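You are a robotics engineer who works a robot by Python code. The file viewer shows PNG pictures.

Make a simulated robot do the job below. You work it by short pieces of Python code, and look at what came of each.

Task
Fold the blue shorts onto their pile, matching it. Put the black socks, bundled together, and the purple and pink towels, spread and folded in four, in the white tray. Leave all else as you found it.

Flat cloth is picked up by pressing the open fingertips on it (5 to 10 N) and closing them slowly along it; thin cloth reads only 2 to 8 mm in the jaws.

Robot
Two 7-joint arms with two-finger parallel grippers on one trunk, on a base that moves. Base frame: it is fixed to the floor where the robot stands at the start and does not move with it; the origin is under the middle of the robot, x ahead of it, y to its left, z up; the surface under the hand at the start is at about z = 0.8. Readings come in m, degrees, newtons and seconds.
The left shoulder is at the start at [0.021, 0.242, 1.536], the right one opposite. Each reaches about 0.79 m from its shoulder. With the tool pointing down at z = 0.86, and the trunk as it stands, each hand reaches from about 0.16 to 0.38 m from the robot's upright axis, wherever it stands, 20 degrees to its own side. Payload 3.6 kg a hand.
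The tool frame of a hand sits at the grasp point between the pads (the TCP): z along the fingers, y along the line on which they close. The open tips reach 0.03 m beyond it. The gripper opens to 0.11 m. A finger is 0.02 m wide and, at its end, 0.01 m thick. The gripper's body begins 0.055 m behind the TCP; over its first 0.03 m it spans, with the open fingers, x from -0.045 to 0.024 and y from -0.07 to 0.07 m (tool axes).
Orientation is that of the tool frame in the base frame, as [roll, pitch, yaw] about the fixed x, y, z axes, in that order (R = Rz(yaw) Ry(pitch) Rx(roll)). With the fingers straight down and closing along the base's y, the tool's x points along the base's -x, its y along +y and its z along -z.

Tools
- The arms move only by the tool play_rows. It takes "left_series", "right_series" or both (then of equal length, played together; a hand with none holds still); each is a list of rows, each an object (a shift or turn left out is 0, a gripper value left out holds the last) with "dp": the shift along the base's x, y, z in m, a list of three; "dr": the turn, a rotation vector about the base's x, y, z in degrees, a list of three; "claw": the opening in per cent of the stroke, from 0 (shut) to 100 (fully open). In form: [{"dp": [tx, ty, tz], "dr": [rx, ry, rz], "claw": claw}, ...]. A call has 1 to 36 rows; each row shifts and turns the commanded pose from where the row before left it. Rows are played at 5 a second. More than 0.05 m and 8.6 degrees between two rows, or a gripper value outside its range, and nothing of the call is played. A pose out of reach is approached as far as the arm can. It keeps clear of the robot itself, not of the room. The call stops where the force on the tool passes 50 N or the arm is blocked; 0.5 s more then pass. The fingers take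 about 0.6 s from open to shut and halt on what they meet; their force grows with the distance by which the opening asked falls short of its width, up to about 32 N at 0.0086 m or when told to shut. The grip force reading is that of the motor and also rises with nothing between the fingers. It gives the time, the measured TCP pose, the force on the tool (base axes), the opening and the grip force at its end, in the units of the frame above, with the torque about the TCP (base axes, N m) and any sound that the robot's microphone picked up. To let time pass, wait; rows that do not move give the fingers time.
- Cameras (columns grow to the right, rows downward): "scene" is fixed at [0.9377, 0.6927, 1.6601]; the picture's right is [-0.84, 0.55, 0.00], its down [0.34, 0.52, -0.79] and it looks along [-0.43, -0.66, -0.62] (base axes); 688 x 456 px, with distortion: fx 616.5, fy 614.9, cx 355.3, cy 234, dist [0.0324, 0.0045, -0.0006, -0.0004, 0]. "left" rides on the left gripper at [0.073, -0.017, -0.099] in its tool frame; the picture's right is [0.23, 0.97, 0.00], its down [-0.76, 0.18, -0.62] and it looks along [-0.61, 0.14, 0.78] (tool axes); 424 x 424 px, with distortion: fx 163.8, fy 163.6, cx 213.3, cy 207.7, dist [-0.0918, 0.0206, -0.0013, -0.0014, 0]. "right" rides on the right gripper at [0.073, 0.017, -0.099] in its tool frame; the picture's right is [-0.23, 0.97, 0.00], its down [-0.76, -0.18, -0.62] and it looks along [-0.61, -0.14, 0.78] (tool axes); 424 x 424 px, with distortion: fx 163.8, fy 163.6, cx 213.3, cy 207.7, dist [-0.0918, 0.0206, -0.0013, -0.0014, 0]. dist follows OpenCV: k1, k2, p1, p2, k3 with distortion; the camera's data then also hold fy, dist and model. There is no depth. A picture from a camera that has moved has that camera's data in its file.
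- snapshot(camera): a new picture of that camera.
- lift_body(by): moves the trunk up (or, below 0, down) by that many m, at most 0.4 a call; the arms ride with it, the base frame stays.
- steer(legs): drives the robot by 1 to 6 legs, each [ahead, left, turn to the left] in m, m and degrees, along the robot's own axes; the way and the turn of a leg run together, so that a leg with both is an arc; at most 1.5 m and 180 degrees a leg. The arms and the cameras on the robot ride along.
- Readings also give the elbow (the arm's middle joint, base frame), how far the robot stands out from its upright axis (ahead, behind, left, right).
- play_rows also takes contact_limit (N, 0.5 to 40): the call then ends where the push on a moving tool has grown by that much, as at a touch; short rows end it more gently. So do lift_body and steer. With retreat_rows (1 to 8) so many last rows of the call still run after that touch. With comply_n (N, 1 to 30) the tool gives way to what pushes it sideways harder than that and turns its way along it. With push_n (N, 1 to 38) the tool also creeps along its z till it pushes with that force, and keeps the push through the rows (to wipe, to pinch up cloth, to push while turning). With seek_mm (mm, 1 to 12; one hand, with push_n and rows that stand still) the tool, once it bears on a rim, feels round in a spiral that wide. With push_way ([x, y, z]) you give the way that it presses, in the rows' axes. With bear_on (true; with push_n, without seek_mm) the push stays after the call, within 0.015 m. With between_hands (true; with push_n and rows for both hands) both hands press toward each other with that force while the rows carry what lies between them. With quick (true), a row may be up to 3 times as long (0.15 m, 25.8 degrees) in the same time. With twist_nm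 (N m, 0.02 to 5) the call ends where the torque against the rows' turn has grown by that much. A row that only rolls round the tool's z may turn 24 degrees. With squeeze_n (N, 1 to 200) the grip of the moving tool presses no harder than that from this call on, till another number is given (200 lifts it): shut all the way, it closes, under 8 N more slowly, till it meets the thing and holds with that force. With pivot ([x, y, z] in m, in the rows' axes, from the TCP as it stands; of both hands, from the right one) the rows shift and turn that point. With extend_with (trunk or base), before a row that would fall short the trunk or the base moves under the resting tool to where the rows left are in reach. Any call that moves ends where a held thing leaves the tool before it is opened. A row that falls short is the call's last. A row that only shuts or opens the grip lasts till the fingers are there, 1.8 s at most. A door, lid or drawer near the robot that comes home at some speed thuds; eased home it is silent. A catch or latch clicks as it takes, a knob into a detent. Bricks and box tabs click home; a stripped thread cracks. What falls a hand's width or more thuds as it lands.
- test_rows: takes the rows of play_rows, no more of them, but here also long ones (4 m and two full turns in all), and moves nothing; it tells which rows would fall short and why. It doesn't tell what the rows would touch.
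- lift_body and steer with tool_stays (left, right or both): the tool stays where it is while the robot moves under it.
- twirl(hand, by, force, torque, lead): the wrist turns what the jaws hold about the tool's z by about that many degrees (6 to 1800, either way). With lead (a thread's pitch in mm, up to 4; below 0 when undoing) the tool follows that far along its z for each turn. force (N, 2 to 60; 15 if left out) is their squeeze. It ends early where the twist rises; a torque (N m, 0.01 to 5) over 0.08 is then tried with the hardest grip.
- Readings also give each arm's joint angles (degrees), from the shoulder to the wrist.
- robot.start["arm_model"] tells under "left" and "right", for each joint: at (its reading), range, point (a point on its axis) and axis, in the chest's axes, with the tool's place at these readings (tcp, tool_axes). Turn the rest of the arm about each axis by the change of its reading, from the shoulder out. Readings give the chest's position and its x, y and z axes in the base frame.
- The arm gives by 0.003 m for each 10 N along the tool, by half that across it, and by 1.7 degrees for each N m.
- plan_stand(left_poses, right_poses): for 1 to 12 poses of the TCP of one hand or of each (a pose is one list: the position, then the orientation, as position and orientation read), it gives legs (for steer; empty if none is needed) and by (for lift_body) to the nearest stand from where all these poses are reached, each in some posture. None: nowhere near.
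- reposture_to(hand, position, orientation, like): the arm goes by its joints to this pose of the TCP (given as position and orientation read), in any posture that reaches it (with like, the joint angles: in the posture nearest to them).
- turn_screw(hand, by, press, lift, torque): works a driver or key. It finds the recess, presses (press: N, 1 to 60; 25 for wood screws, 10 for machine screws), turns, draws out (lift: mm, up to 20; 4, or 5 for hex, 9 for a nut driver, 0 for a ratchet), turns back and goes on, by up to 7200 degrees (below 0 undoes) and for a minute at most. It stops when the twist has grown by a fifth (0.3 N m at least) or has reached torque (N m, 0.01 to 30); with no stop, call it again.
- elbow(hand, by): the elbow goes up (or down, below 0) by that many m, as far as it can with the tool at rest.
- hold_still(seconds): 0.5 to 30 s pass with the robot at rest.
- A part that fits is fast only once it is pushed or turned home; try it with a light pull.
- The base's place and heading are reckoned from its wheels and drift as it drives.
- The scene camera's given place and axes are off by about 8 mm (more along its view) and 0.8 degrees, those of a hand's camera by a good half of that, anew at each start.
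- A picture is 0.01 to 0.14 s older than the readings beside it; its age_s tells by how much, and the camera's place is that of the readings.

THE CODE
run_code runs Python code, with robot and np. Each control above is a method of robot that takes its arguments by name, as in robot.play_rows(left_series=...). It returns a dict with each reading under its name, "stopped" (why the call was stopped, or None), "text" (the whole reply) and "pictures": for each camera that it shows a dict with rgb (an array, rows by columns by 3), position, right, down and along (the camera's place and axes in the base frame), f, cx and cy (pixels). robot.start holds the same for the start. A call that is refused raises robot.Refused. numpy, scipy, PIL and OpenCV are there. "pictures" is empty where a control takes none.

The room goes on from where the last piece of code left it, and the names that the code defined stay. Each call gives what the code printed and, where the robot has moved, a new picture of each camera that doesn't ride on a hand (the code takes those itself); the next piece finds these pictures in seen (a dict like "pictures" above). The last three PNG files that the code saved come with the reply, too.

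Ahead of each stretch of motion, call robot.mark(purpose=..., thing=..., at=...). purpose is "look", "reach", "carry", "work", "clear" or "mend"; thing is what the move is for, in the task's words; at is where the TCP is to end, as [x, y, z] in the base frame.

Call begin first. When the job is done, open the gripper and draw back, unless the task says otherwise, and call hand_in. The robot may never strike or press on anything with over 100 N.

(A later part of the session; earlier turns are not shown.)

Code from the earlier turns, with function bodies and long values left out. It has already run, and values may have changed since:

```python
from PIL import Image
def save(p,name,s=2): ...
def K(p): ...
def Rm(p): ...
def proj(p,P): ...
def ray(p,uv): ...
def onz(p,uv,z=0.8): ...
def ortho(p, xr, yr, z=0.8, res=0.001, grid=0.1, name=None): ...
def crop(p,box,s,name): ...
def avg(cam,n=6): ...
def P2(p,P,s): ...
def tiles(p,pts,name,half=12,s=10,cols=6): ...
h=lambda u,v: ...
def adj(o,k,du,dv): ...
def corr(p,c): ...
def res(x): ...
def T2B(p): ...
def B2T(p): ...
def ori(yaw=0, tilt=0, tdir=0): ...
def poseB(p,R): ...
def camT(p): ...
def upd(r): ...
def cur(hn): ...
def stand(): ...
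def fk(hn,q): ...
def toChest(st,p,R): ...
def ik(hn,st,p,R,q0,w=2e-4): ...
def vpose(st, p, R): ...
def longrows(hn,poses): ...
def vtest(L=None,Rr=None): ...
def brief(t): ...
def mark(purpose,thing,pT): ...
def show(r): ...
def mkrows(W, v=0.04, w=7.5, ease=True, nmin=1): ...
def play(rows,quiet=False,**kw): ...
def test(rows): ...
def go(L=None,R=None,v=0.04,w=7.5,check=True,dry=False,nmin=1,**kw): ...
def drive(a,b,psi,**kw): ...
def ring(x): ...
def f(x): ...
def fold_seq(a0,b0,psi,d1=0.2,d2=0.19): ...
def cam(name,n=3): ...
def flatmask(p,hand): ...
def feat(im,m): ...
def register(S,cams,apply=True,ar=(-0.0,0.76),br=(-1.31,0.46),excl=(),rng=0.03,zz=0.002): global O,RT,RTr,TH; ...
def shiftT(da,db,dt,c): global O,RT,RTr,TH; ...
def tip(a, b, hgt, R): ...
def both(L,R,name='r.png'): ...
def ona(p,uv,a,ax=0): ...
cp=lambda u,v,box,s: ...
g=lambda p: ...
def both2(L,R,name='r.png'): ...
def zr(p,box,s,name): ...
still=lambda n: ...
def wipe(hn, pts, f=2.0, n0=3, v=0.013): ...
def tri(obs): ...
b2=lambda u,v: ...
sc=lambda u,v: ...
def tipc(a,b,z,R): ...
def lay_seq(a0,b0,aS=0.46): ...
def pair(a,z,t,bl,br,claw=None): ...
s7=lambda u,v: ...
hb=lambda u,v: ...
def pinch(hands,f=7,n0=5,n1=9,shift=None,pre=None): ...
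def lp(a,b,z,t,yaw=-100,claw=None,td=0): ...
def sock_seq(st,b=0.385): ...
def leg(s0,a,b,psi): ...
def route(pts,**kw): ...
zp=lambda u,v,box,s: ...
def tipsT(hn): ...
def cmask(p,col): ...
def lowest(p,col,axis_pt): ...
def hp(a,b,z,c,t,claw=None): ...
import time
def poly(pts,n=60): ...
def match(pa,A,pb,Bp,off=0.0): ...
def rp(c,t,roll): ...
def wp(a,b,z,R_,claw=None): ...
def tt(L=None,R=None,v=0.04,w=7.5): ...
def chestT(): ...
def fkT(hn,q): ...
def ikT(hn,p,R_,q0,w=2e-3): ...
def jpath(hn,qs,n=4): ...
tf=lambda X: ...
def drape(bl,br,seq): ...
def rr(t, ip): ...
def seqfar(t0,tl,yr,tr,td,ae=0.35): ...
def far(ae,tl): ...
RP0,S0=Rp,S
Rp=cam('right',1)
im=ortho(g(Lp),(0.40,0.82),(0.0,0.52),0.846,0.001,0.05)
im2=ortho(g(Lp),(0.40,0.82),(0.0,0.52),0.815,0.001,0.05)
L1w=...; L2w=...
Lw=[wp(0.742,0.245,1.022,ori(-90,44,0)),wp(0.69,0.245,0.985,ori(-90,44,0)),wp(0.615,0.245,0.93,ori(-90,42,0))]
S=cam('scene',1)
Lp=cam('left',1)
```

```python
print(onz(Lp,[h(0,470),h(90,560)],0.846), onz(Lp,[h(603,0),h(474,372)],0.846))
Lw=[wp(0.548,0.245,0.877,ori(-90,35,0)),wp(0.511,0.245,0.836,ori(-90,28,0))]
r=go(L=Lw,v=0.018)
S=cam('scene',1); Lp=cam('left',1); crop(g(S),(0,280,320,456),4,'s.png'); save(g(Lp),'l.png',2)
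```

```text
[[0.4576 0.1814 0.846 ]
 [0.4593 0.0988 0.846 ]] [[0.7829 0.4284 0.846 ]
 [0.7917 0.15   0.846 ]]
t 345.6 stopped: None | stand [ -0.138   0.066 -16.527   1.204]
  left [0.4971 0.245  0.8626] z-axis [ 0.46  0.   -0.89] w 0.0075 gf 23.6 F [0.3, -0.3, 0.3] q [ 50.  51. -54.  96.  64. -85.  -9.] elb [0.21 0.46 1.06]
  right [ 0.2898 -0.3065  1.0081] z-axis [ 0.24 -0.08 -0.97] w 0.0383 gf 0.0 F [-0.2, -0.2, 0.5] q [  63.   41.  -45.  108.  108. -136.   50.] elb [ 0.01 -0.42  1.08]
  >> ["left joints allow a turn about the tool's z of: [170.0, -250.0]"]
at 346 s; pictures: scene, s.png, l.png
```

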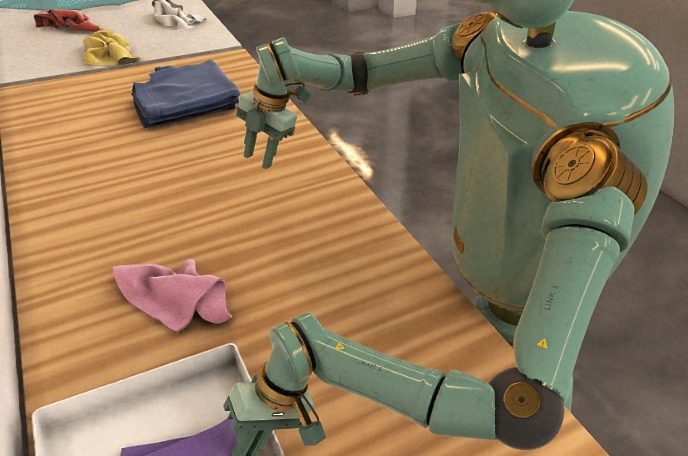

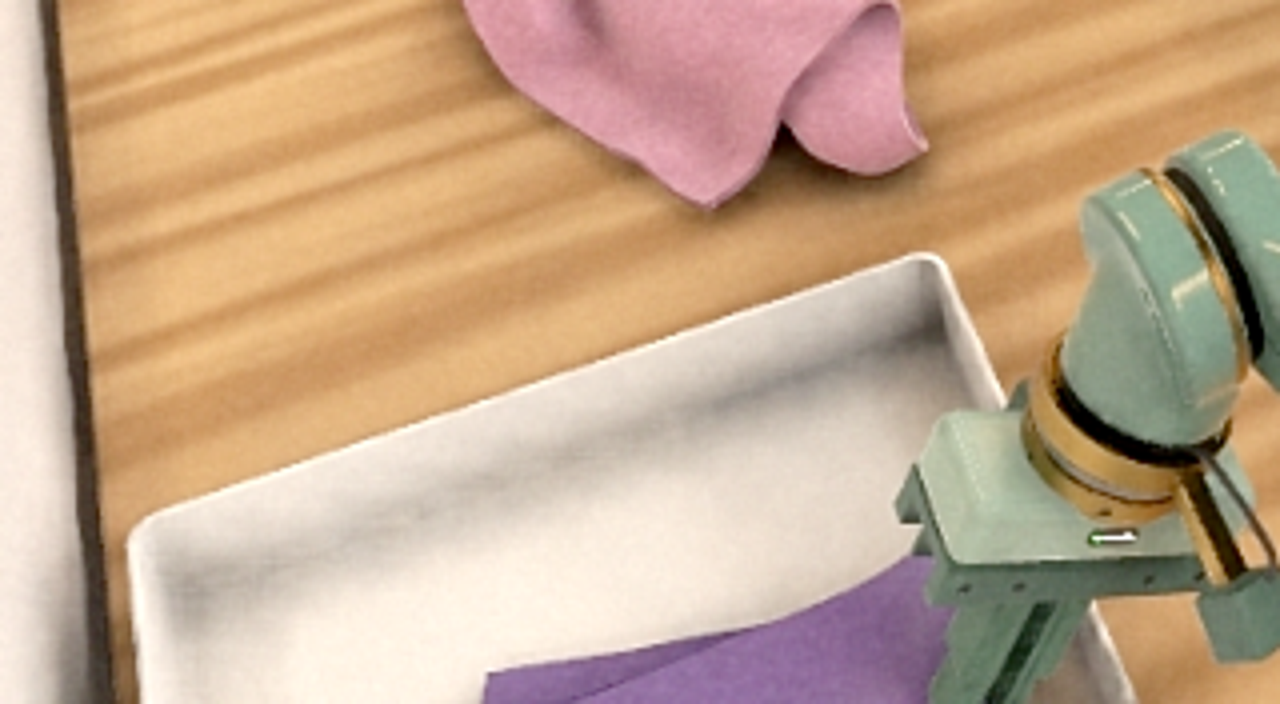

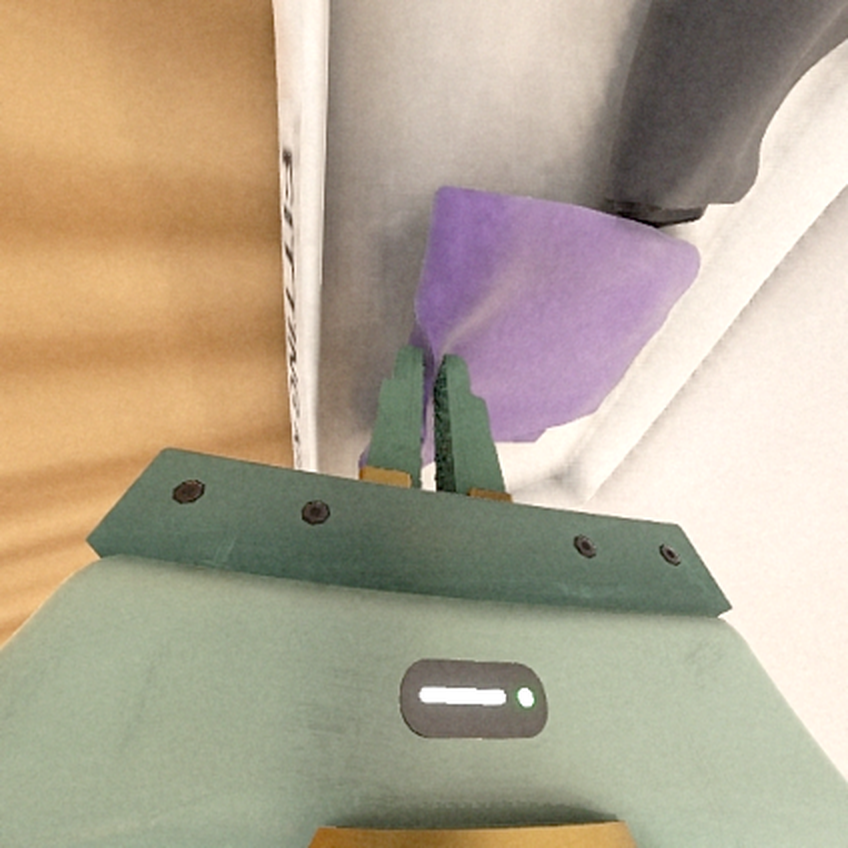

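```python
pl,Rl=cur('left'); zl=Rl.apply([0,0,1])
Lw=[(pl+[0.001,0,0.003],Rl,20),(pl-0.02*zl+[0.002,0,0.016],Rl,24),wp(0.53,0.20,0.99,ori(-80,22,0),34)]
mark('clear','purple towel',Lw[-1][0])
r=go(L=Lw[:2],v=0.012,nmin=4,quiet=True); r=go(L=Lw[2:],v=0.04)
S=cam('scene',1); Lp=cam('left',3); save(g(Lp),'l.png',2)
ims=[ortho(g(p),(0.42,0.82),(0.0,0.5),0.812,0.0007,0.05) for p in (Lp,S)]; Image.fromarray(np.hstack(ims)).save('o.png')
```

```text
t 348.3 stopped: None | stand [ -0.138   0.066 -16.527   1.204]
  left [0.5192 0.1994 1.0175] z-axis [ 0.37  0.   -0.93] w 0.0365 gf 0.1 F [0.2, -0.1, 0.0] q [  72.   44.  -53.   92.   93. -117.   11.] elb [0.27 0.41 1.11]
  right [ 0.2899 -0.3065  1.008 ] z-axis [ 0.24 -0.08 -0.97] w 0.0383 gf 0.1 F [-0.1, -0.1, 0.5] q [  63.   41.  -45.  108.  108. -136.   50.] elb [ 0.01 -0.42  1.08]
  >> ["left joints allow a turn about the tool's z of: [180.0, -160.0]"]
at 348 s; pictures: scene, l.png, o.png
```

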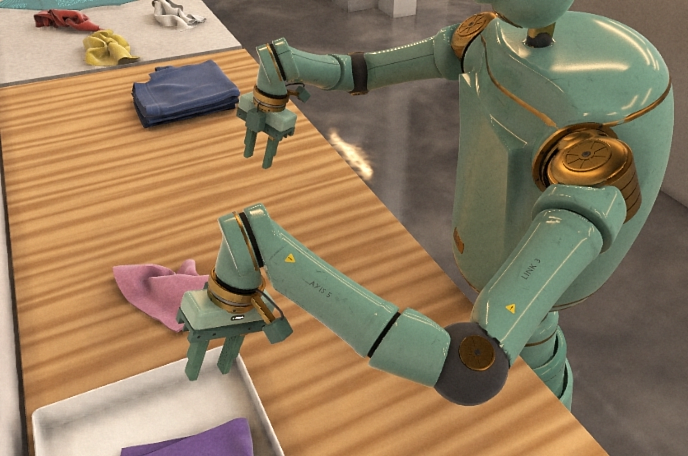

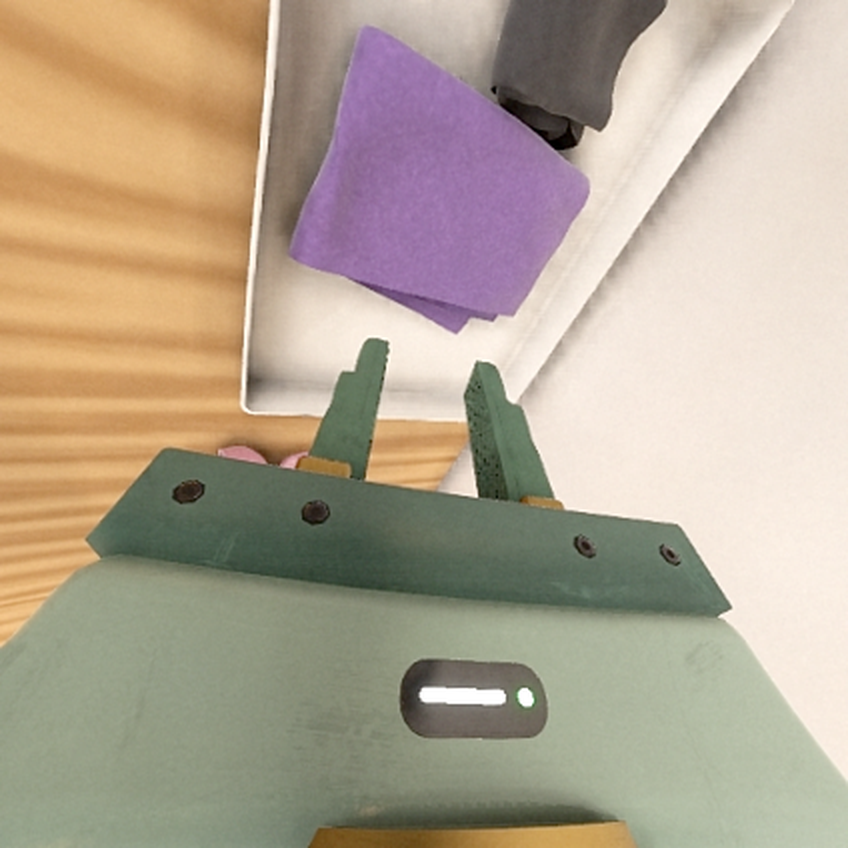

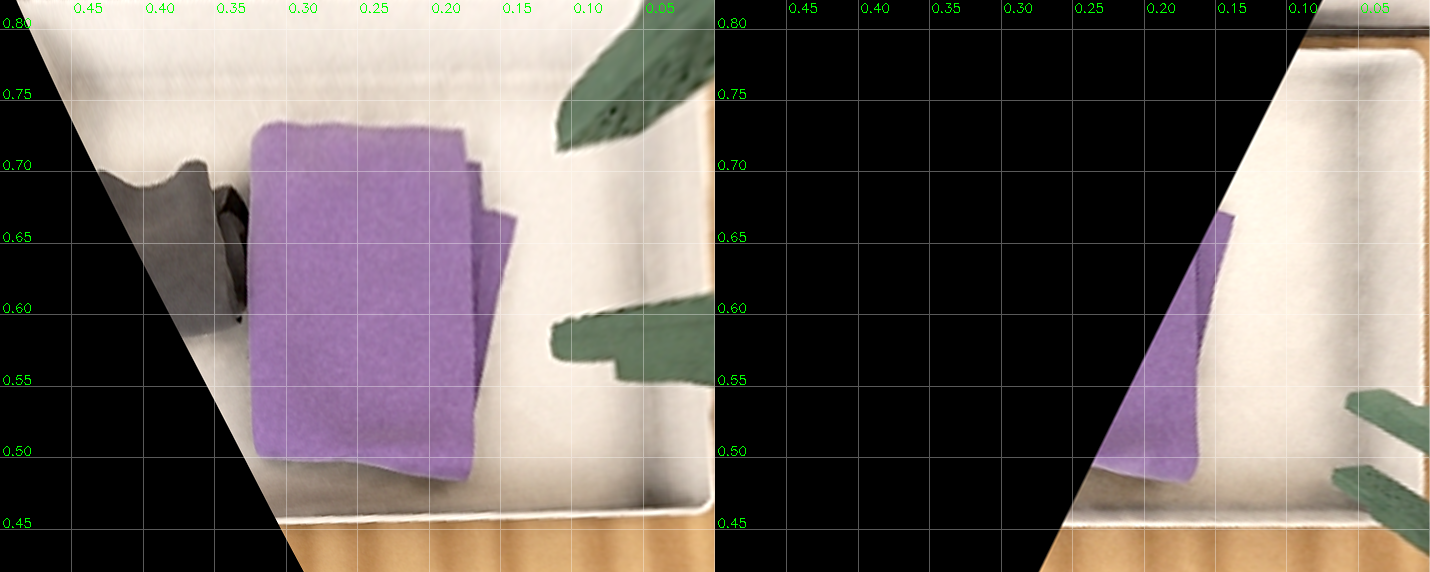

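```python
Lp=cam('left',8); S=cam('scene',6)
def enh(p,box,s,name,rot=0):
    im=Image.fromarray(p['rgb']).crop(box); im=im.resize((int(im.width*s),int(im.height*s)),Image.BICUBIC); a=np.asarray(im).astype(float)
    lo,hi=np.percentile(a,1),np.percentile(a,70); a=np.clip((a-lo)/(hi-lo+1e-6),0,1.2)/1.2*255
    Image.fromarray(a.astype(np.uint8)).rotate(rot).save(name)
enh(Lp,(135,0,305,180),6.5,'l.png'); enh(S,(110,405,270,456),9,'s.png')
```

```text
at 348 s; pictures: l.png, s.png
```

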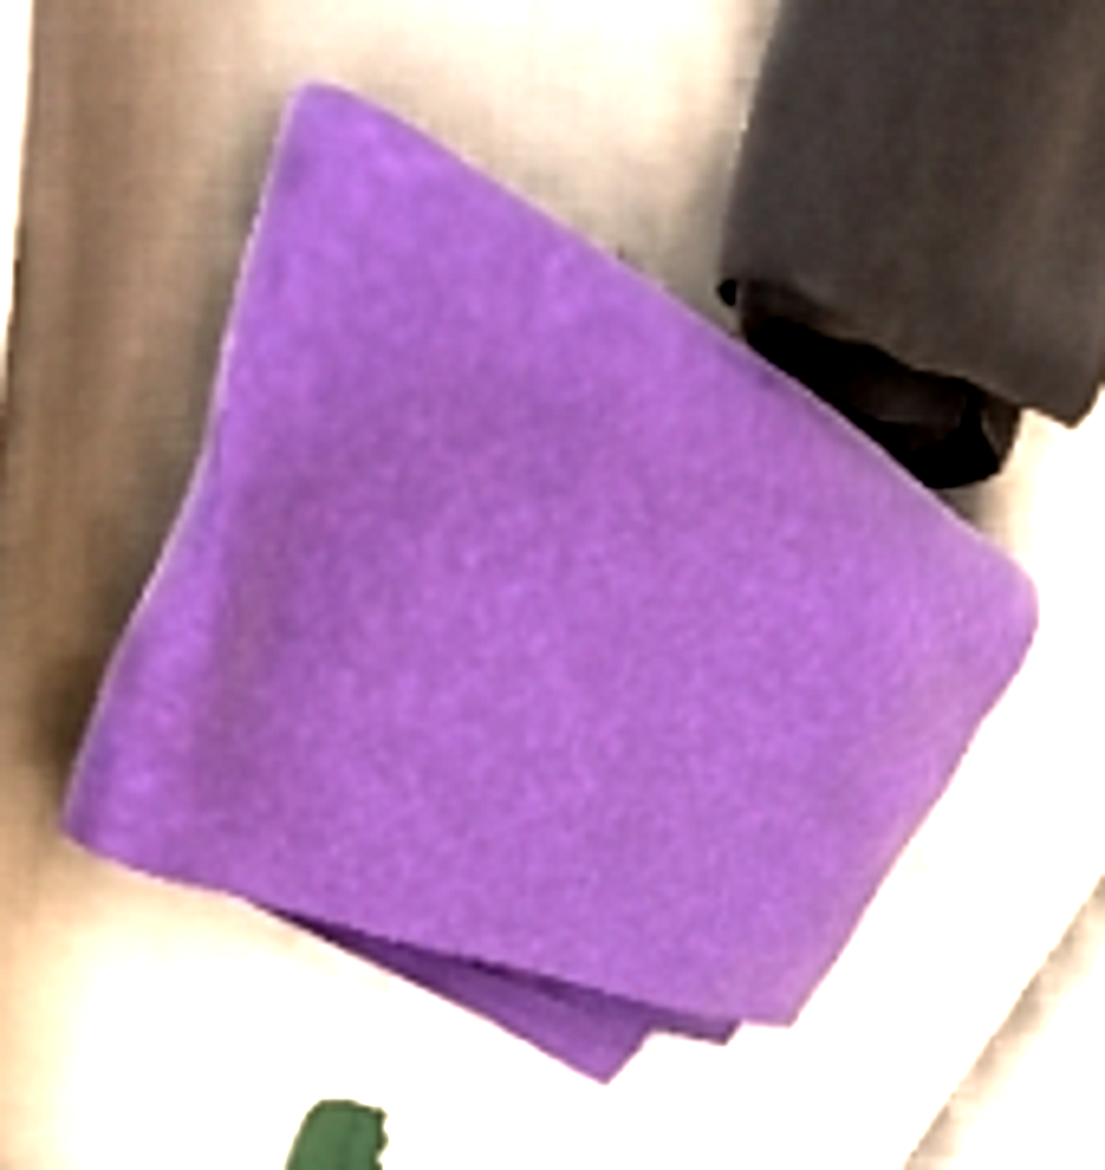

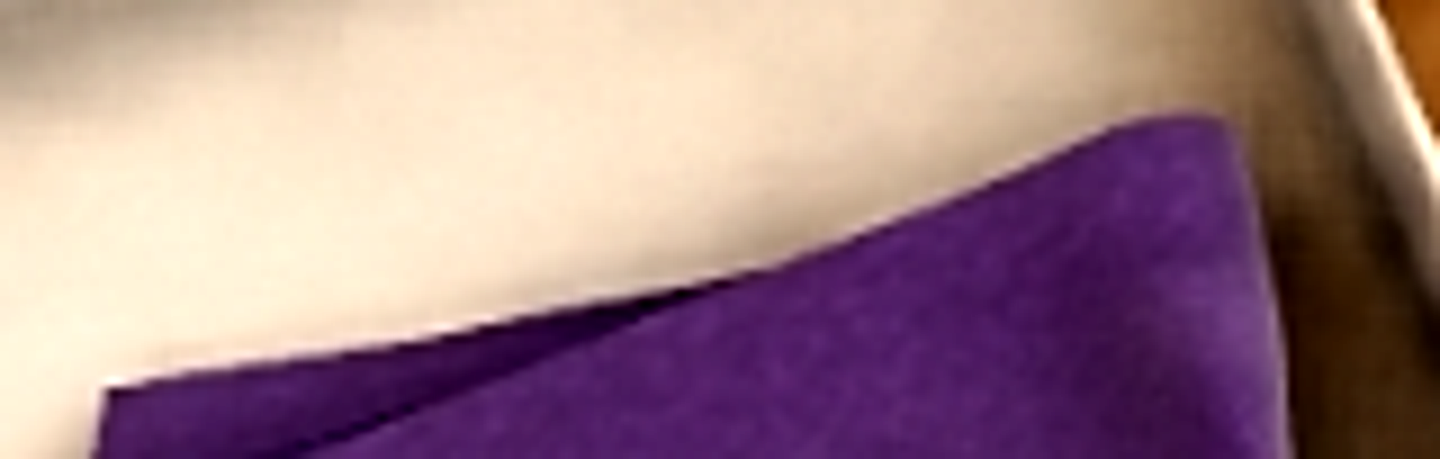

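```python
Rm_=ori(-90,36,0)
print(brief(tt(L=[wp(0.64,0.15,0.86,Rm_),wp(0.66,0.148,0.81,Rm_),wp(0.705,0.152,0.81,Rm_)])))
Lw=[wp(0.60,0.165,0.93,ori(-86,31,0),15),wp(0.655,0.149,0.845,Rm_,0)]
mark('mend','bottom corner of the purple towel',tipc(0.66,0.148,0.812,Rm_))
r=go(L=Lw,v=0.035)
Lp2=cam('left',4); S=cam('scene',2); save(g(Lp2),'l.png',2)
ims=[ortho(g(p),(0.55,0.80),(0.05,0.3),0.806,0.0004,0.05) for p in (Lp2,Lp)]; Image.fromarray(np.hstack(ims)).save('o.png')
```

```text
l row 7, 8 the arm is stretched 0.008/0.0
t 350.1 stopped: None | stand [ -0.138   0.066 -16.527   1.204]
  left [0.6377 0.15   0.8697] z-axis [ 0.58  0.   -0.81] w 0.0 gf 24.0 F [0.4, -0.2, 0.3] q [ 68.  22. -59.  47.  52. -66. -28.] elb [0.28 0.3  1.07]
  right [ 0.2899 -0.3065  1.0082] z-axis [ 0.24 -0.08 -0.97] w 0.0383 gf 0.0 F [-0.1, -0.3, 0.6] q [  63.   41.  -45.  108.  108. -136.   50.] elb [ 0.01 -0.42  1.08]
  >> ["left joints allow a turn about the tool's z of: [150.0, -260.0]"]
at 350 s; pictures: scene, l.png, o.png
```

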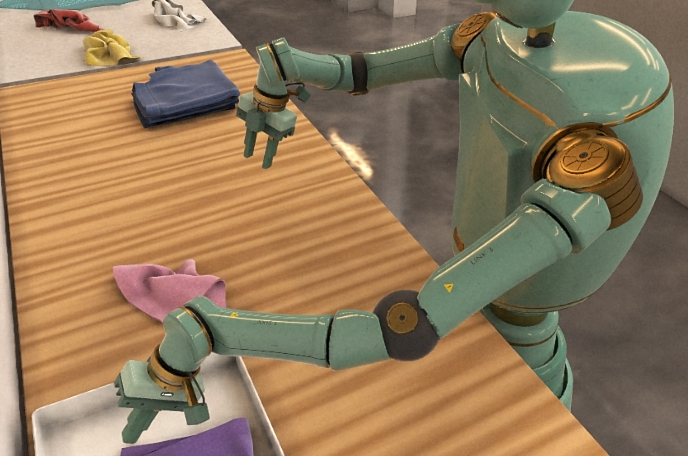

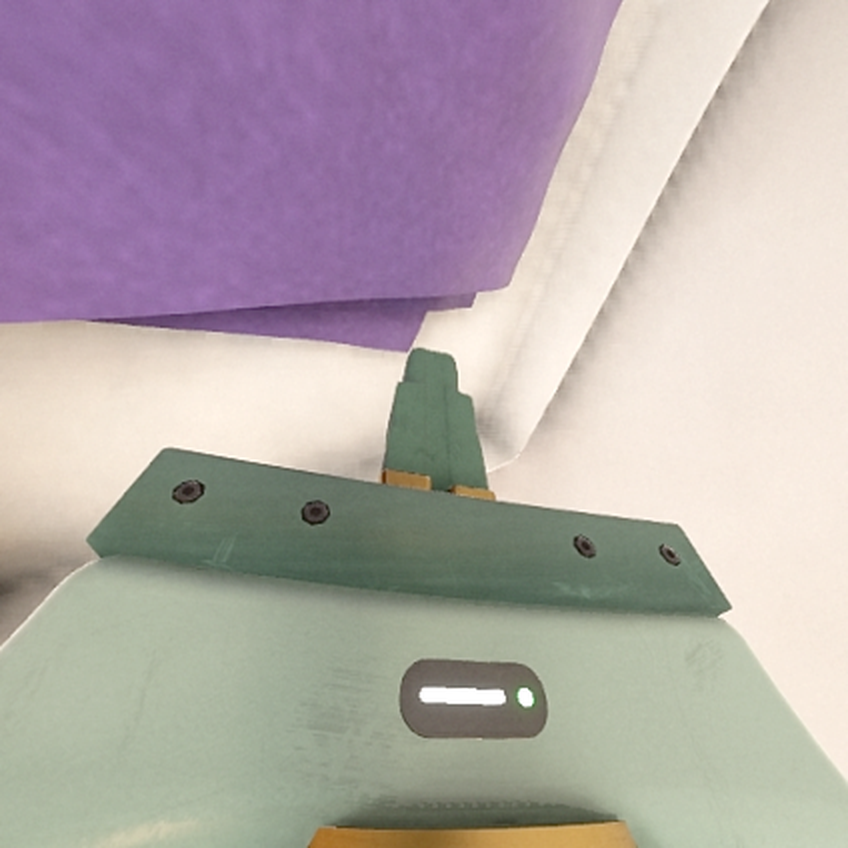

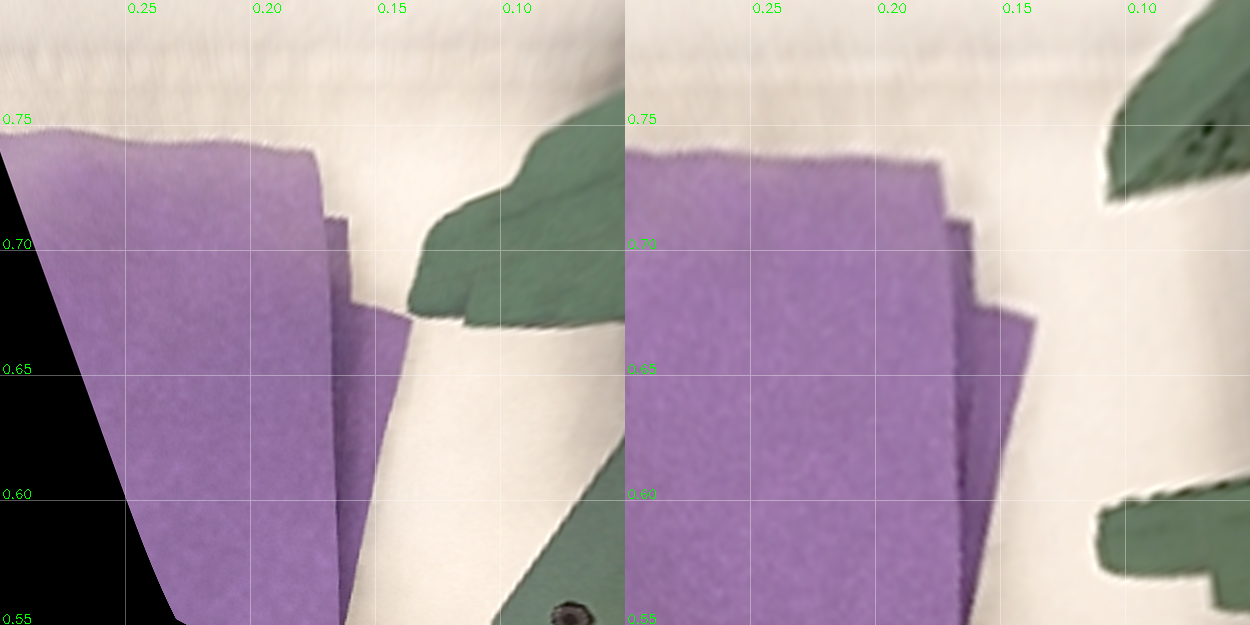

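```python
Rm_=ori(-90,40,0)
print(brief(tt(L=[wp(0.668,0.145,0.815,Rm_),wp(0.707,0.149,0.81,Rm_)])))
mark('mend','bottom corner of the purple towel',tipc(0.707,0.149,0.812,Rm_))
r=go(L=[wp(0.668,0.145,0.8185,Rm_)],v=0.015,quiet=True)
r=wipe('left',[(0.707,0.149,Rm_)],f=3.5,n0=5,v=0.007)
Lp2=cam('left',3); S=cam('scene',2); save(g(Lp2),'l.png',2)
ims=[ortho(g(p),(0.45,0.80),(0.05,0.35),0.806,0.0005,0.05) for p in (Lp2,S)]; Image.fromarray(np.hstack(ims)).save('o.png')
```

```text
l row 2, 3 the arm is stretched 0.003/0.0
Traceback (most recent call last):
  File "code122", line 6, in <module>
    r=wipe('left',[(0.707,0.149,Rm_)],f=3.5,n0=5,v=0.007)
  File "code37", line 6, in wipe
    t=test(rows); assert 'every row' in t,t
                         ^^^^^^^^^^^^^^^^
AssertionError: left hand would fall short: row 4, 5, 6 (row 4: the arm is stretched; short by 0.005 m and 0.0 degrees; the last pose is in reach with the trunk moved by -0.1 m; with extend_with the robot looks for a place from which the rows are in reach)
at 351 s; pictures: scene
```

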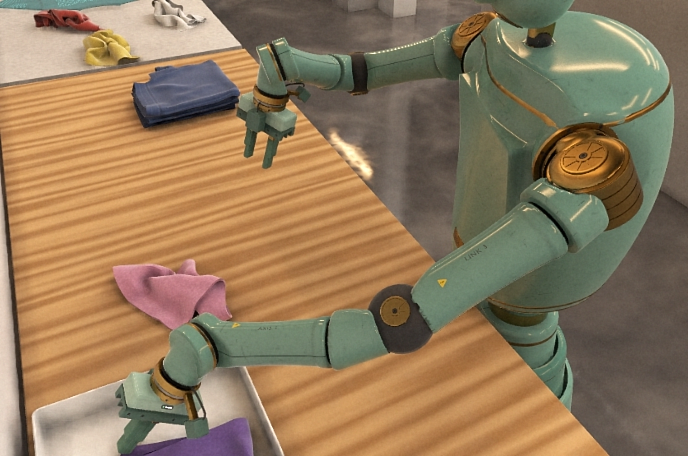

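```python
def lowpt(p,R_):
    pts=np.array([[x,y,z] for x in (-0.045,0.024) for y in (-0.07,0.07) for z in (-0.055,)]+[[0.093,s*0.035,-0.085] for s in (-1,1)])
    W=p+R_.apply(pts); return W[np.argmin(W[:,2])].round(3)
for yw,t,td in ((-100,42,-10),(-102,43,-12),(-105,44,-15),(-110,44,-15),(-115,45,-15),(-90,44,-10)):
    R_=ori(yw,t,td); w_=wp(0.707,0.148,0.809,R_); print(yw,t,td,lowpt(*w_[:2]),brief(tt(L=[w_])))
```

```text
-100 42 -10 [0.592 0.123 0.825] l row 2, 3 the arm is stretched 0.01/2.0
-102 43 -12 [0.591 0.127 0.823] l row 2, 3 the arm is stretched 0.009/2.0
-105 44 -15 [0.59  0.133 0.822] l row 3, 4 the arm is stretched 0.011/4.0
-110 44 -15 [0.589 0.14  0.819] l row 3, 4 the arm is stretched 0.011/4.0
-115 45 -15 [0.588 0.147 0.815] l row 4, 5 the arm is stretched 0.011/6.0
-90 44 -10 [0.599 0.179 0.819] l row 2, 3 the arm is stretched 0.008/2.0
at 351 s; pictures: scene
```

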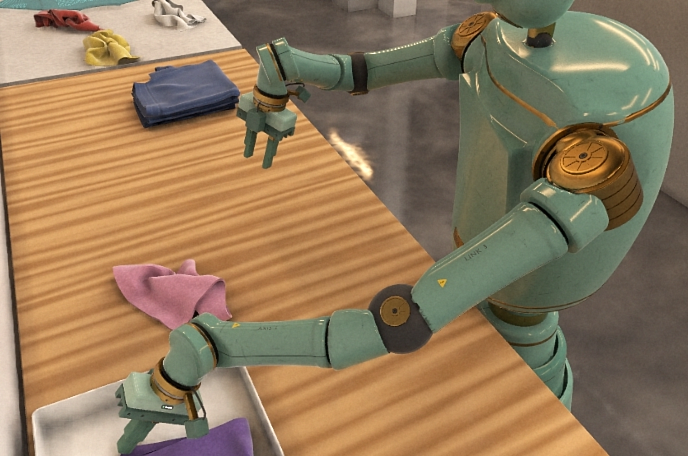

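```python
done=False
for ae in (0.706,0.703,0.70,0.697,0.694,0.69):
    for yw,t,td in ((-90,40,0),(-90,43,0),(-86,42,6)):
        R_=ori(yw,t,td); w_=wp(ae,0.148,0.809,R_); tx=tt(L=[w_],v=0.007,w=4)
        if 'every row' in tx: done=True; break
    if done: break
print(ae,yw,t,td,lowpt(*w_[:2]))
r=wipe('left',[(ae,0.148,R_)],f=3.5,n0=5,v=0.007)
Lp2=cam('left',3); S=cam('scene',2); save(g(Lp2),'l.png',2)
ims=[ortho(g(p),(0.45,0.80),(0.05,0.35),0.806,0.0005,0.05) for p in (Lp2,S)]; Image.fromarray(np.hstack(ims)).save('o.png')
```

```text
0.69 -86 42 6 [0.585 0.094 0.824]
t 353.5 stopped: None | stand [ -0.138   0.066 -16.527   1.204]
  left [0.6633 0.1458 0.8361] z-axis [ 0.66  0.06 -0.75] w 0.0 gf 23.6 F [0.5, -0.4, 2.4] q [ 72.   8. -62.  16.  41. -44. -34.] elb [0.28 0.22 1.08]
  right [ 0.2897 -0.3062  1.0083] z-axis [ 0.24 -0.08 -0.97] w 0.0383 gf 0.0 F [-0.1, -0.4, 0.5] q [  63.   41.  -45.  108.  108. -136.   50.] elb [ 0.01 -0.42  1.08]
  >> ['left hand out of reach, approached as far as the arm can: row 9 (row 9: the arm is stretched; short by 0.003 m and 1.0 degrees)', "left joints allow a turn about the tool's z of: [0.0, 0.0]"]
at 353 s; pictures: scene, l.png, o.png
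```

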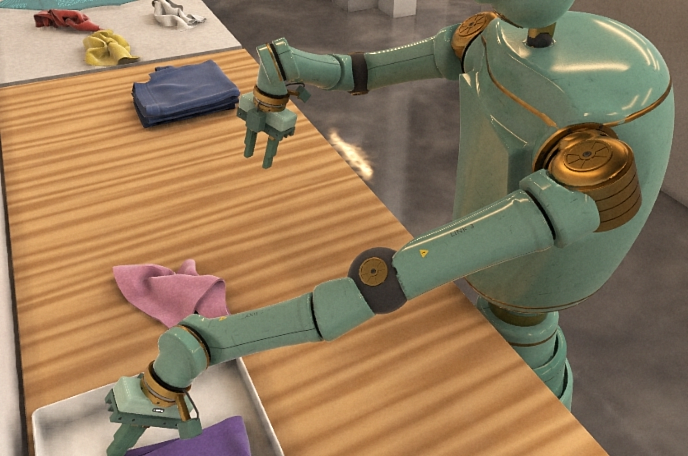

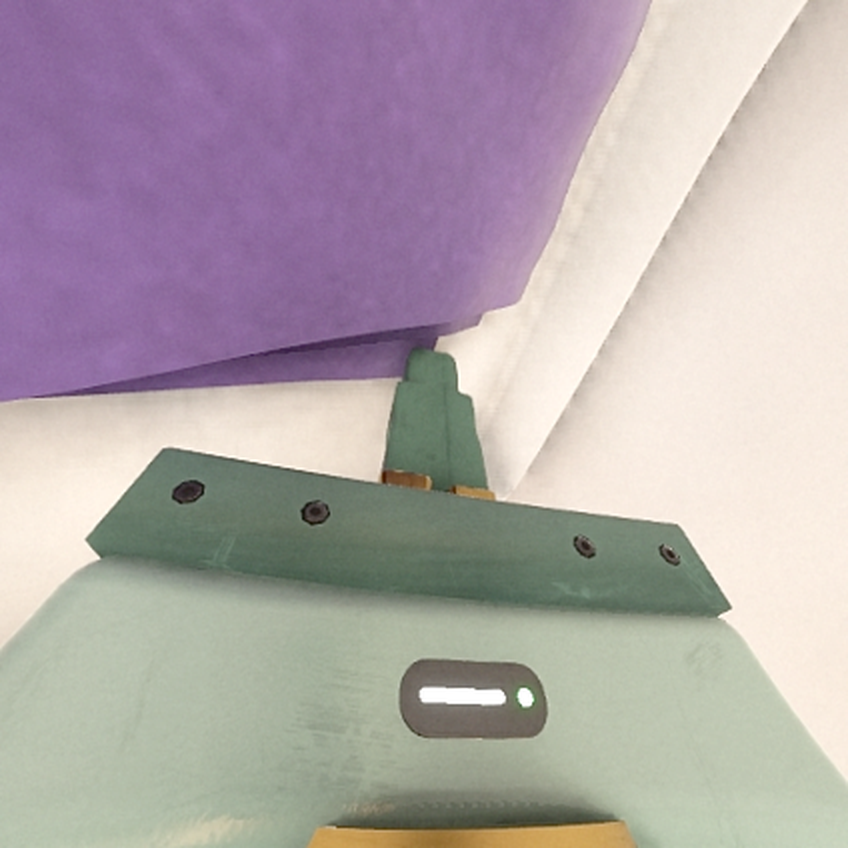

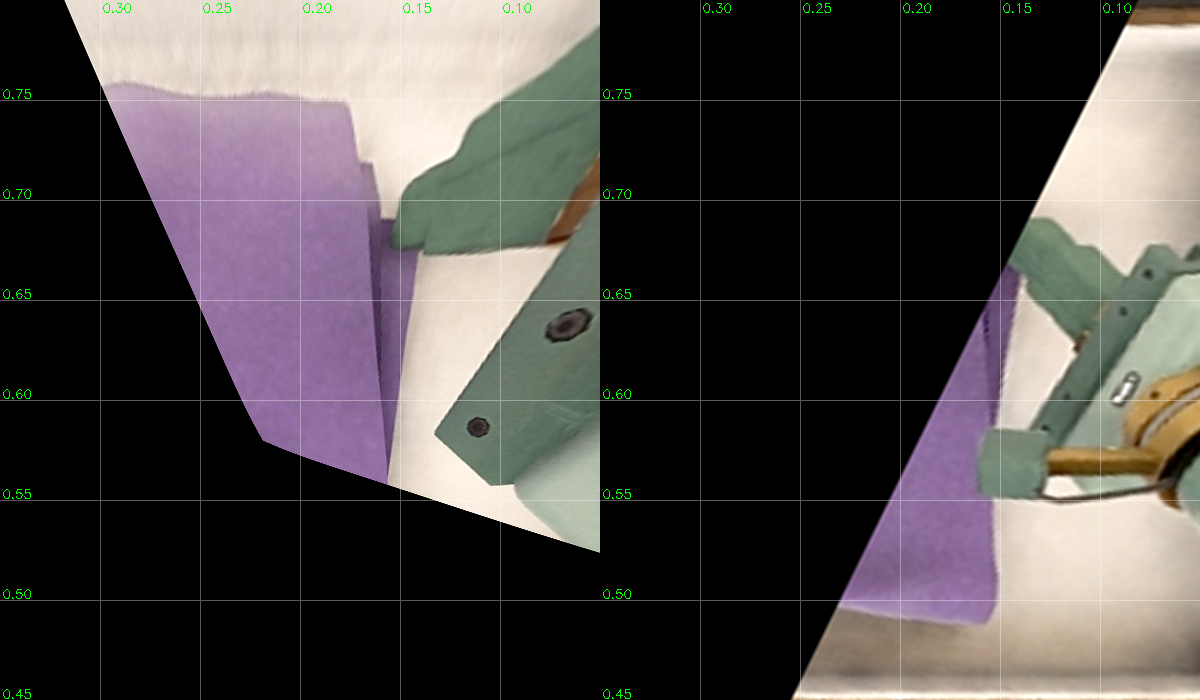

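```python
pl,Rl=cur('left')
Lw=[(pl+[-0.004,0,0.03],Rl,0),wp(0.60,0.135,0.93,ori(-86,33,0),20),wp(0.51,0.10,1.02,ori(-80,20,0),36)]
mark('clear','purple towel',Lw[-1][0])
r=go(L=Lw,v=0.035)
S=cam('scene',3); Lp=cam('left',3); save(g(Lp),'l.png',2)
ims=[ortho(g(p),(0.42,0.82),(0.0,0.5),0.812,0.0007,0.05) for p in (Lp,S)]; Image.fromarray(np.hstack(ims)).save('o.png')
```

```text
t 355.7 stopped: None | stand [ -0.138   0.066 -16.527   1.205]
  left [0.5012 0.0999 1.0473] z-axis [ 0.34 -0.   -0.94] w 0.038 gf 0.1 F [0.2, 0.1, 0.1] q [  76.   28.  -52.   87.   98. -132.   26.] elb [0.29 0.33 1.12]
  right [ 0.2899 -0.3063  1.0081] z-axis [ 0.24 -0.08 -0.97] w 0.0383 gf 0.0 F [-0.1, -0.3, 0.6] q [  62.   40.  -45.  108.  108. -136.   50.] elb [ 0.01 -0.42  1.08]
  >> ["left joints allow a turn about the tool's z of: [200.0, -150.0]"]
at 356 s; pictures: scene, l.png, o.png
```

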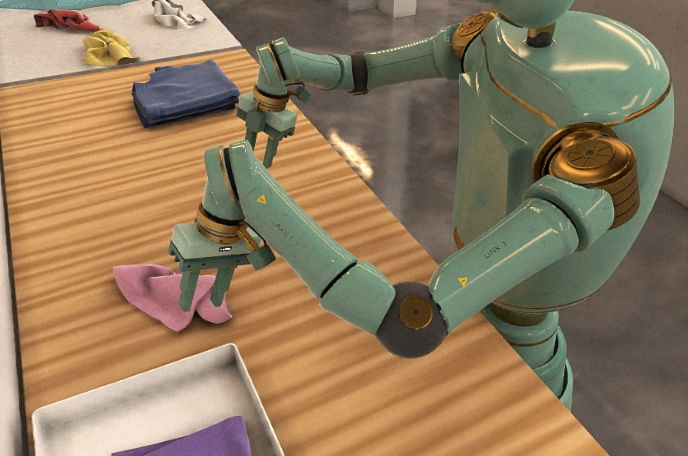

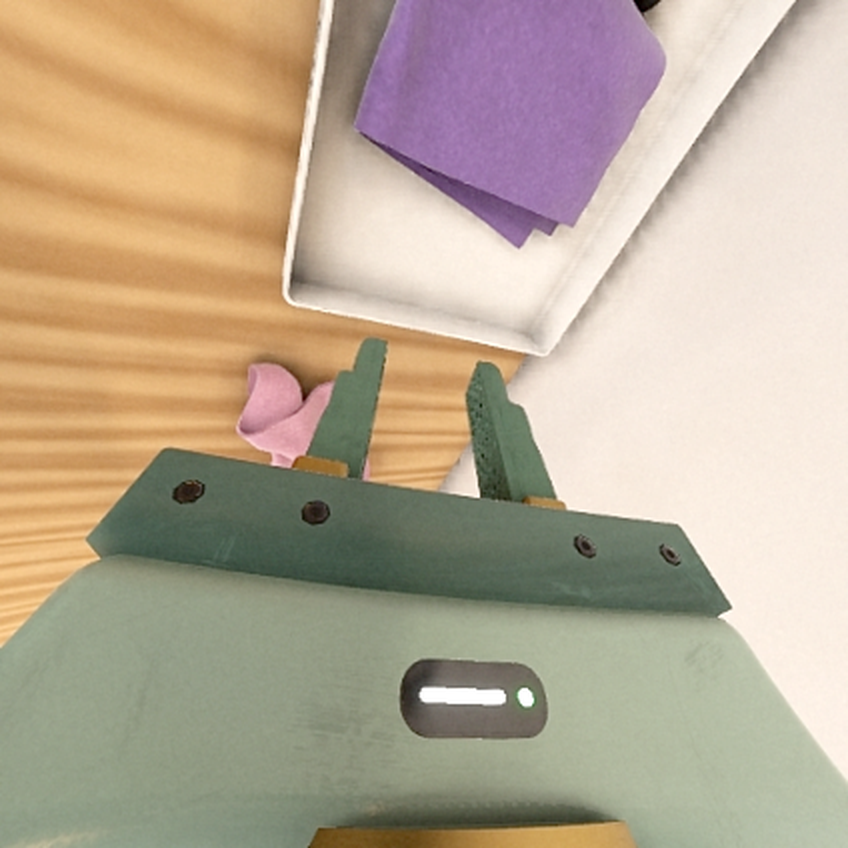

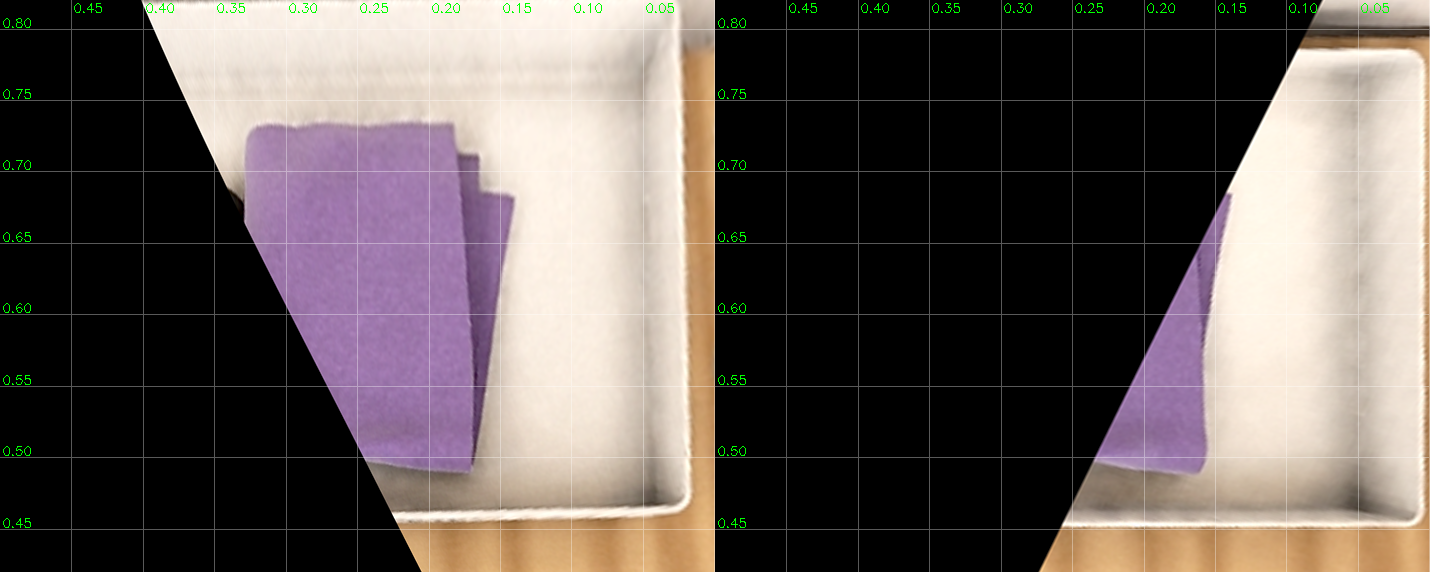

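```python
crop(g(S0),(100,245,245,345),9,'s.png')
crop(g(RP0),(0,65,130,215),7,'r.png')
ortho(g(S0),(0.38,0.68),(-0.36,-0.02),0.81,0.0004,0.05,'o.png');
```

```text
at 356 s; pictures: s.png, r.png, o.png
```

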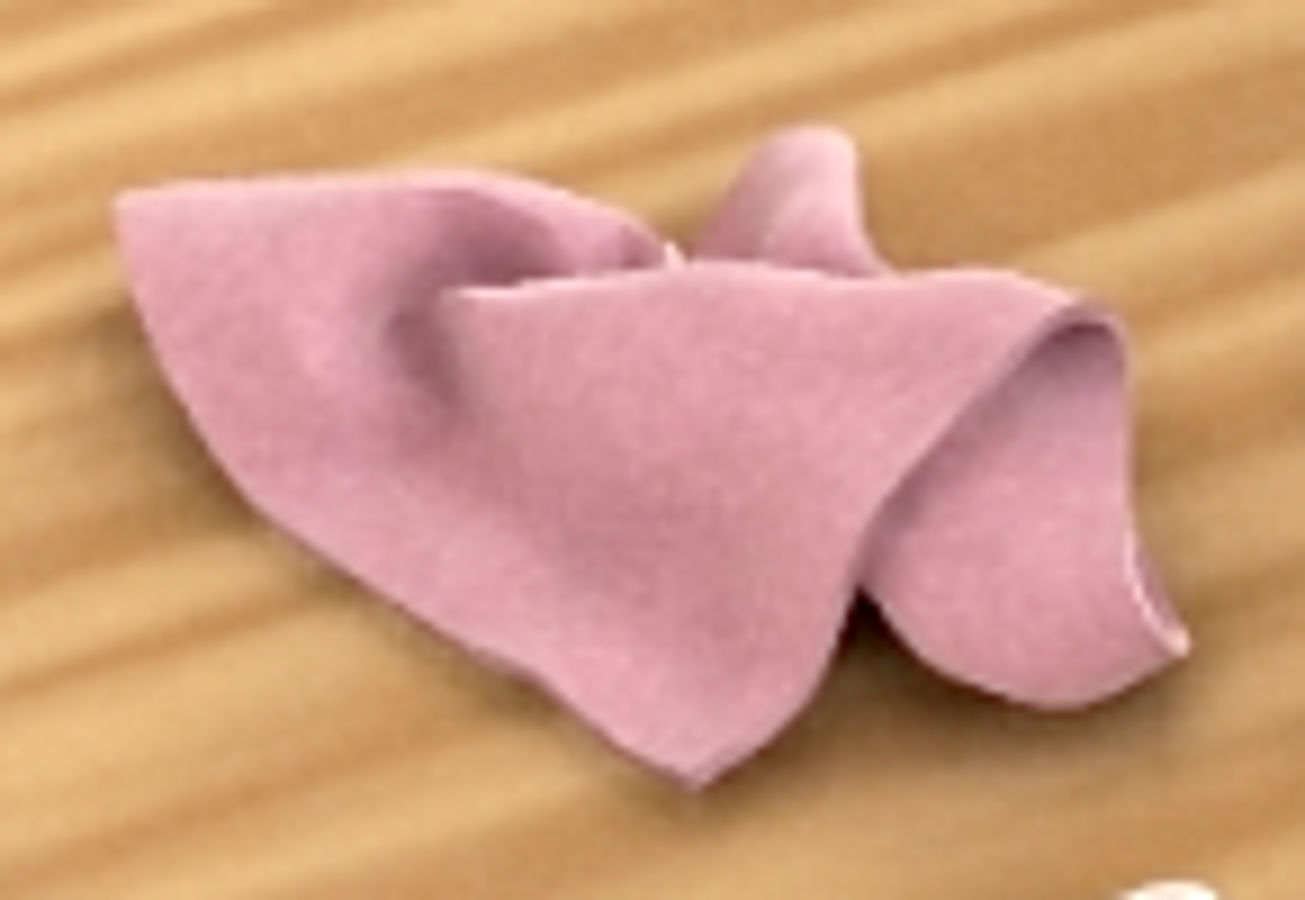

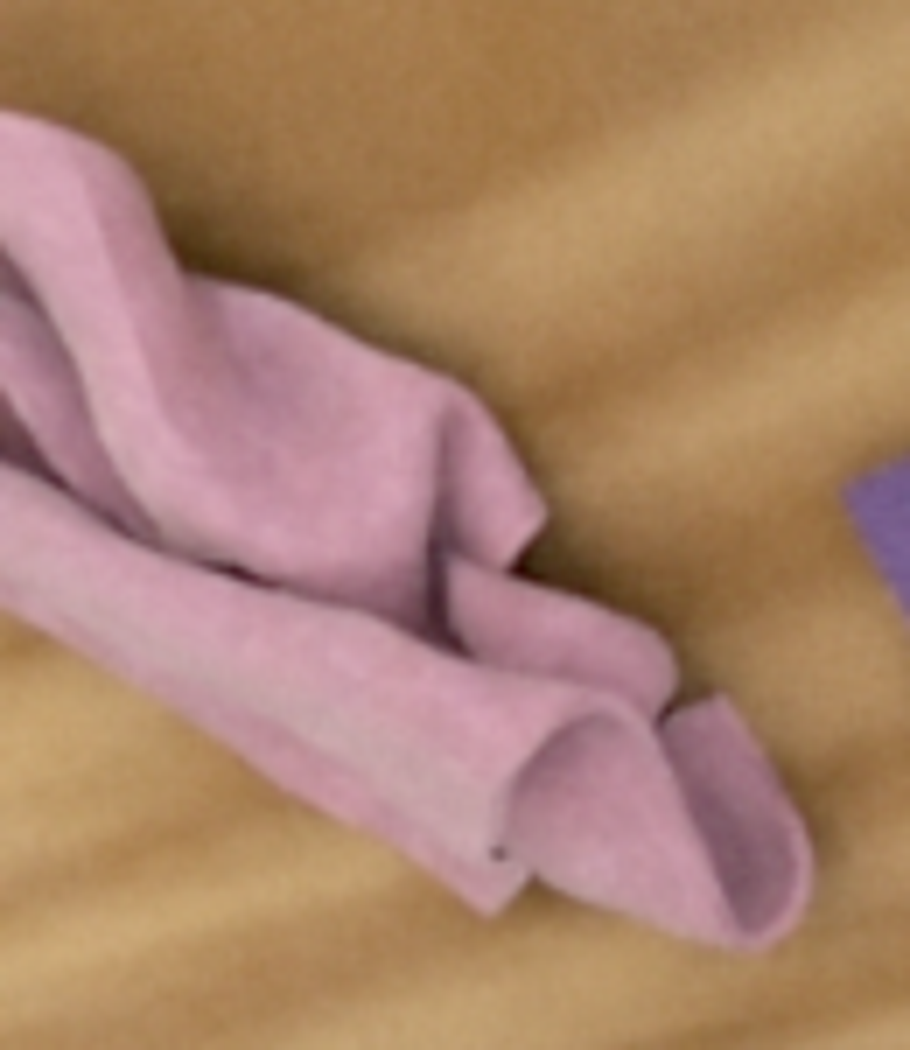

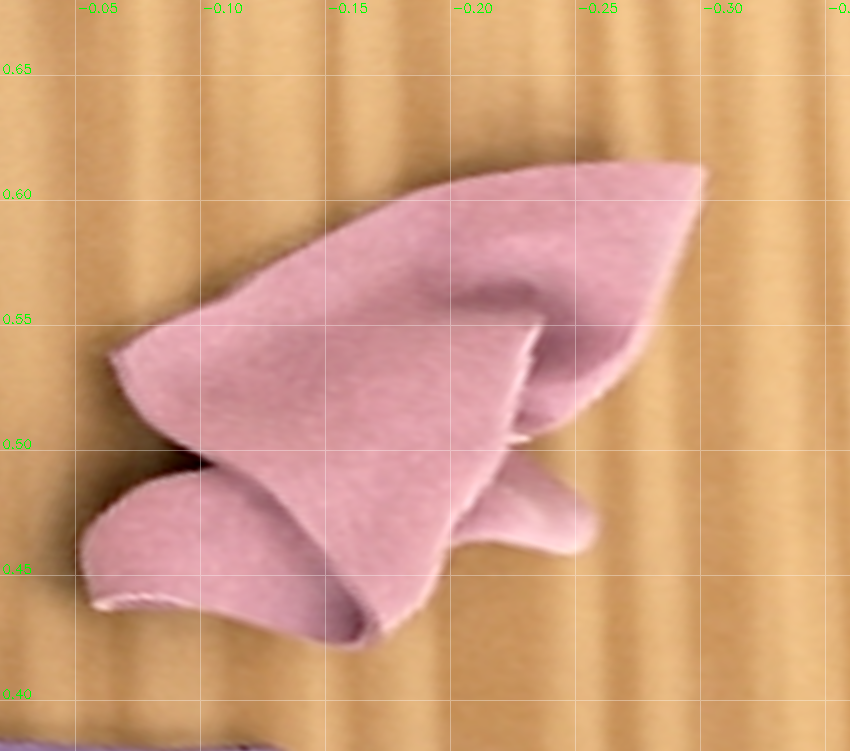

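```python
for st in ((-0.14,0.03,-30,1.205),(-0.14,0.03,-35,1.205),(-0.14,0.0,-33,1.205)):
    print(st,brief(vtest([(st,)+w_[:2] for w_ in (wp(0.6,0.18,0.95,ori(-90,30,0)),wp(0.732,0.21,0.808,ori(-90,38,0)),wp(0.71,0.175,0.808,ori(-90,38,0)))])),'||',
      brief(vtest([(st,)+w_[:2] for w_ in (wp(0.55,0.05,0.95,ori(-90,20,0)),wp(0.532,-0.095,0.80,ori(-100,0,0)))])))
```

```text
(-0.14, 0.03, -30, 1.205) every row is in reach || every row is in reach
(-0.14, 0.03, -35, 1.205) every row is in reach || every row is in reach
(-0.14, 0.0, -33, 1.205) every row is in reach || every row is in reach
at 356 s; pictures: scene
```

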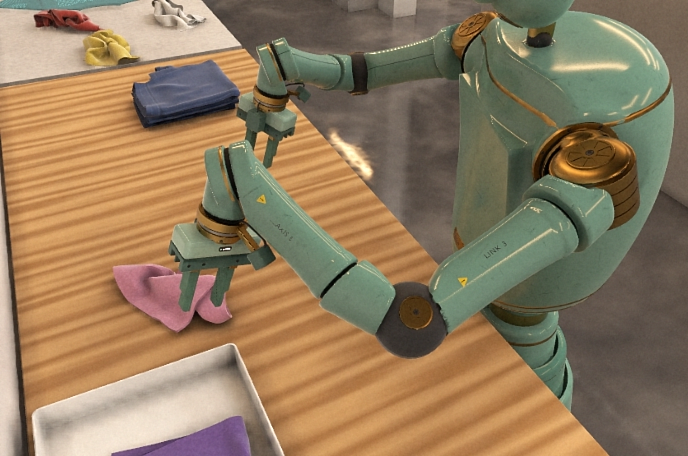

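```python
Rm_=ori(-90,36,0)
mark('mend','upper half of the purple towel',tipc(0.728,0.21,0.82,Rm_))
r=drive(-0.14,0.0,-33,tool_stays='left')
Lw=[wp(0.63,0.165,0.95,ori(-86,29,0),15),wp(0.715,0.208,0.86,Rm_,0)]
r=go(L=Lw,v=0.035)
Lp2=cam('left',4); S=cam('scene',2); save(g(Lp2),'l.png',2)
ims=[ortho(g(p),(0.55,0.80),(0.05,0.35),0.809,0.0004,0.05) for p in (Lp2,Lp)]; Image.fromarray(np.hstack(ims)).save('o.png')
```

```text
t 358.7 stopped: None | stand [ -0.14    0.006 -32.127   1.205]
  left [0.4993 0.109  1.0472] z-axis [ 0.34 -0.   -0.94] w 0.038 gf 0.0 F [0.4, -0.2, -0.1] q [  61.   69.  -40.  110.  107. -122.   25.] elb [0.3  0.35 1.14]
  right [ 0.1686 -0.4725  1.0081] z-axis [ 0.21 -0.15 -0.97] w 0.0383 gf 0.1 F [-0.2, 0.0, 0.7] q [  62.   40.  -45.  108.  108. -136.   50.] elb [-0.13 -0.51  1.08]
t 361.0 stopped: None | stand [ -0.14    0.006 -32.127   1.205]
  left [0.6971 0.2082 0.8845] z-axis [ 0.59 -0.   -0.81] w 0.0 gf 24.5 F [0.2, -0.3, 0.3] q [ 52.  52. -35.  52.  62. -62. -47.] elb [0.31 0.29 1.07]
  right [ 0.1684 -0.4725  1.0082] z-axis [ 0.21 -0.15 -0.97] w 0.0383 gf 0.1 F [-0.2, -0.2, 0.5] q [  62.   40.  -45.  108.  108. -136.   50.] elb [-0.13 -0.51  1.08]
  >> ["left joints allow a turn about the tool's z of: [130.0, -300.0]"]
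at 361 s; pictures: scene, l.png, o.png
```

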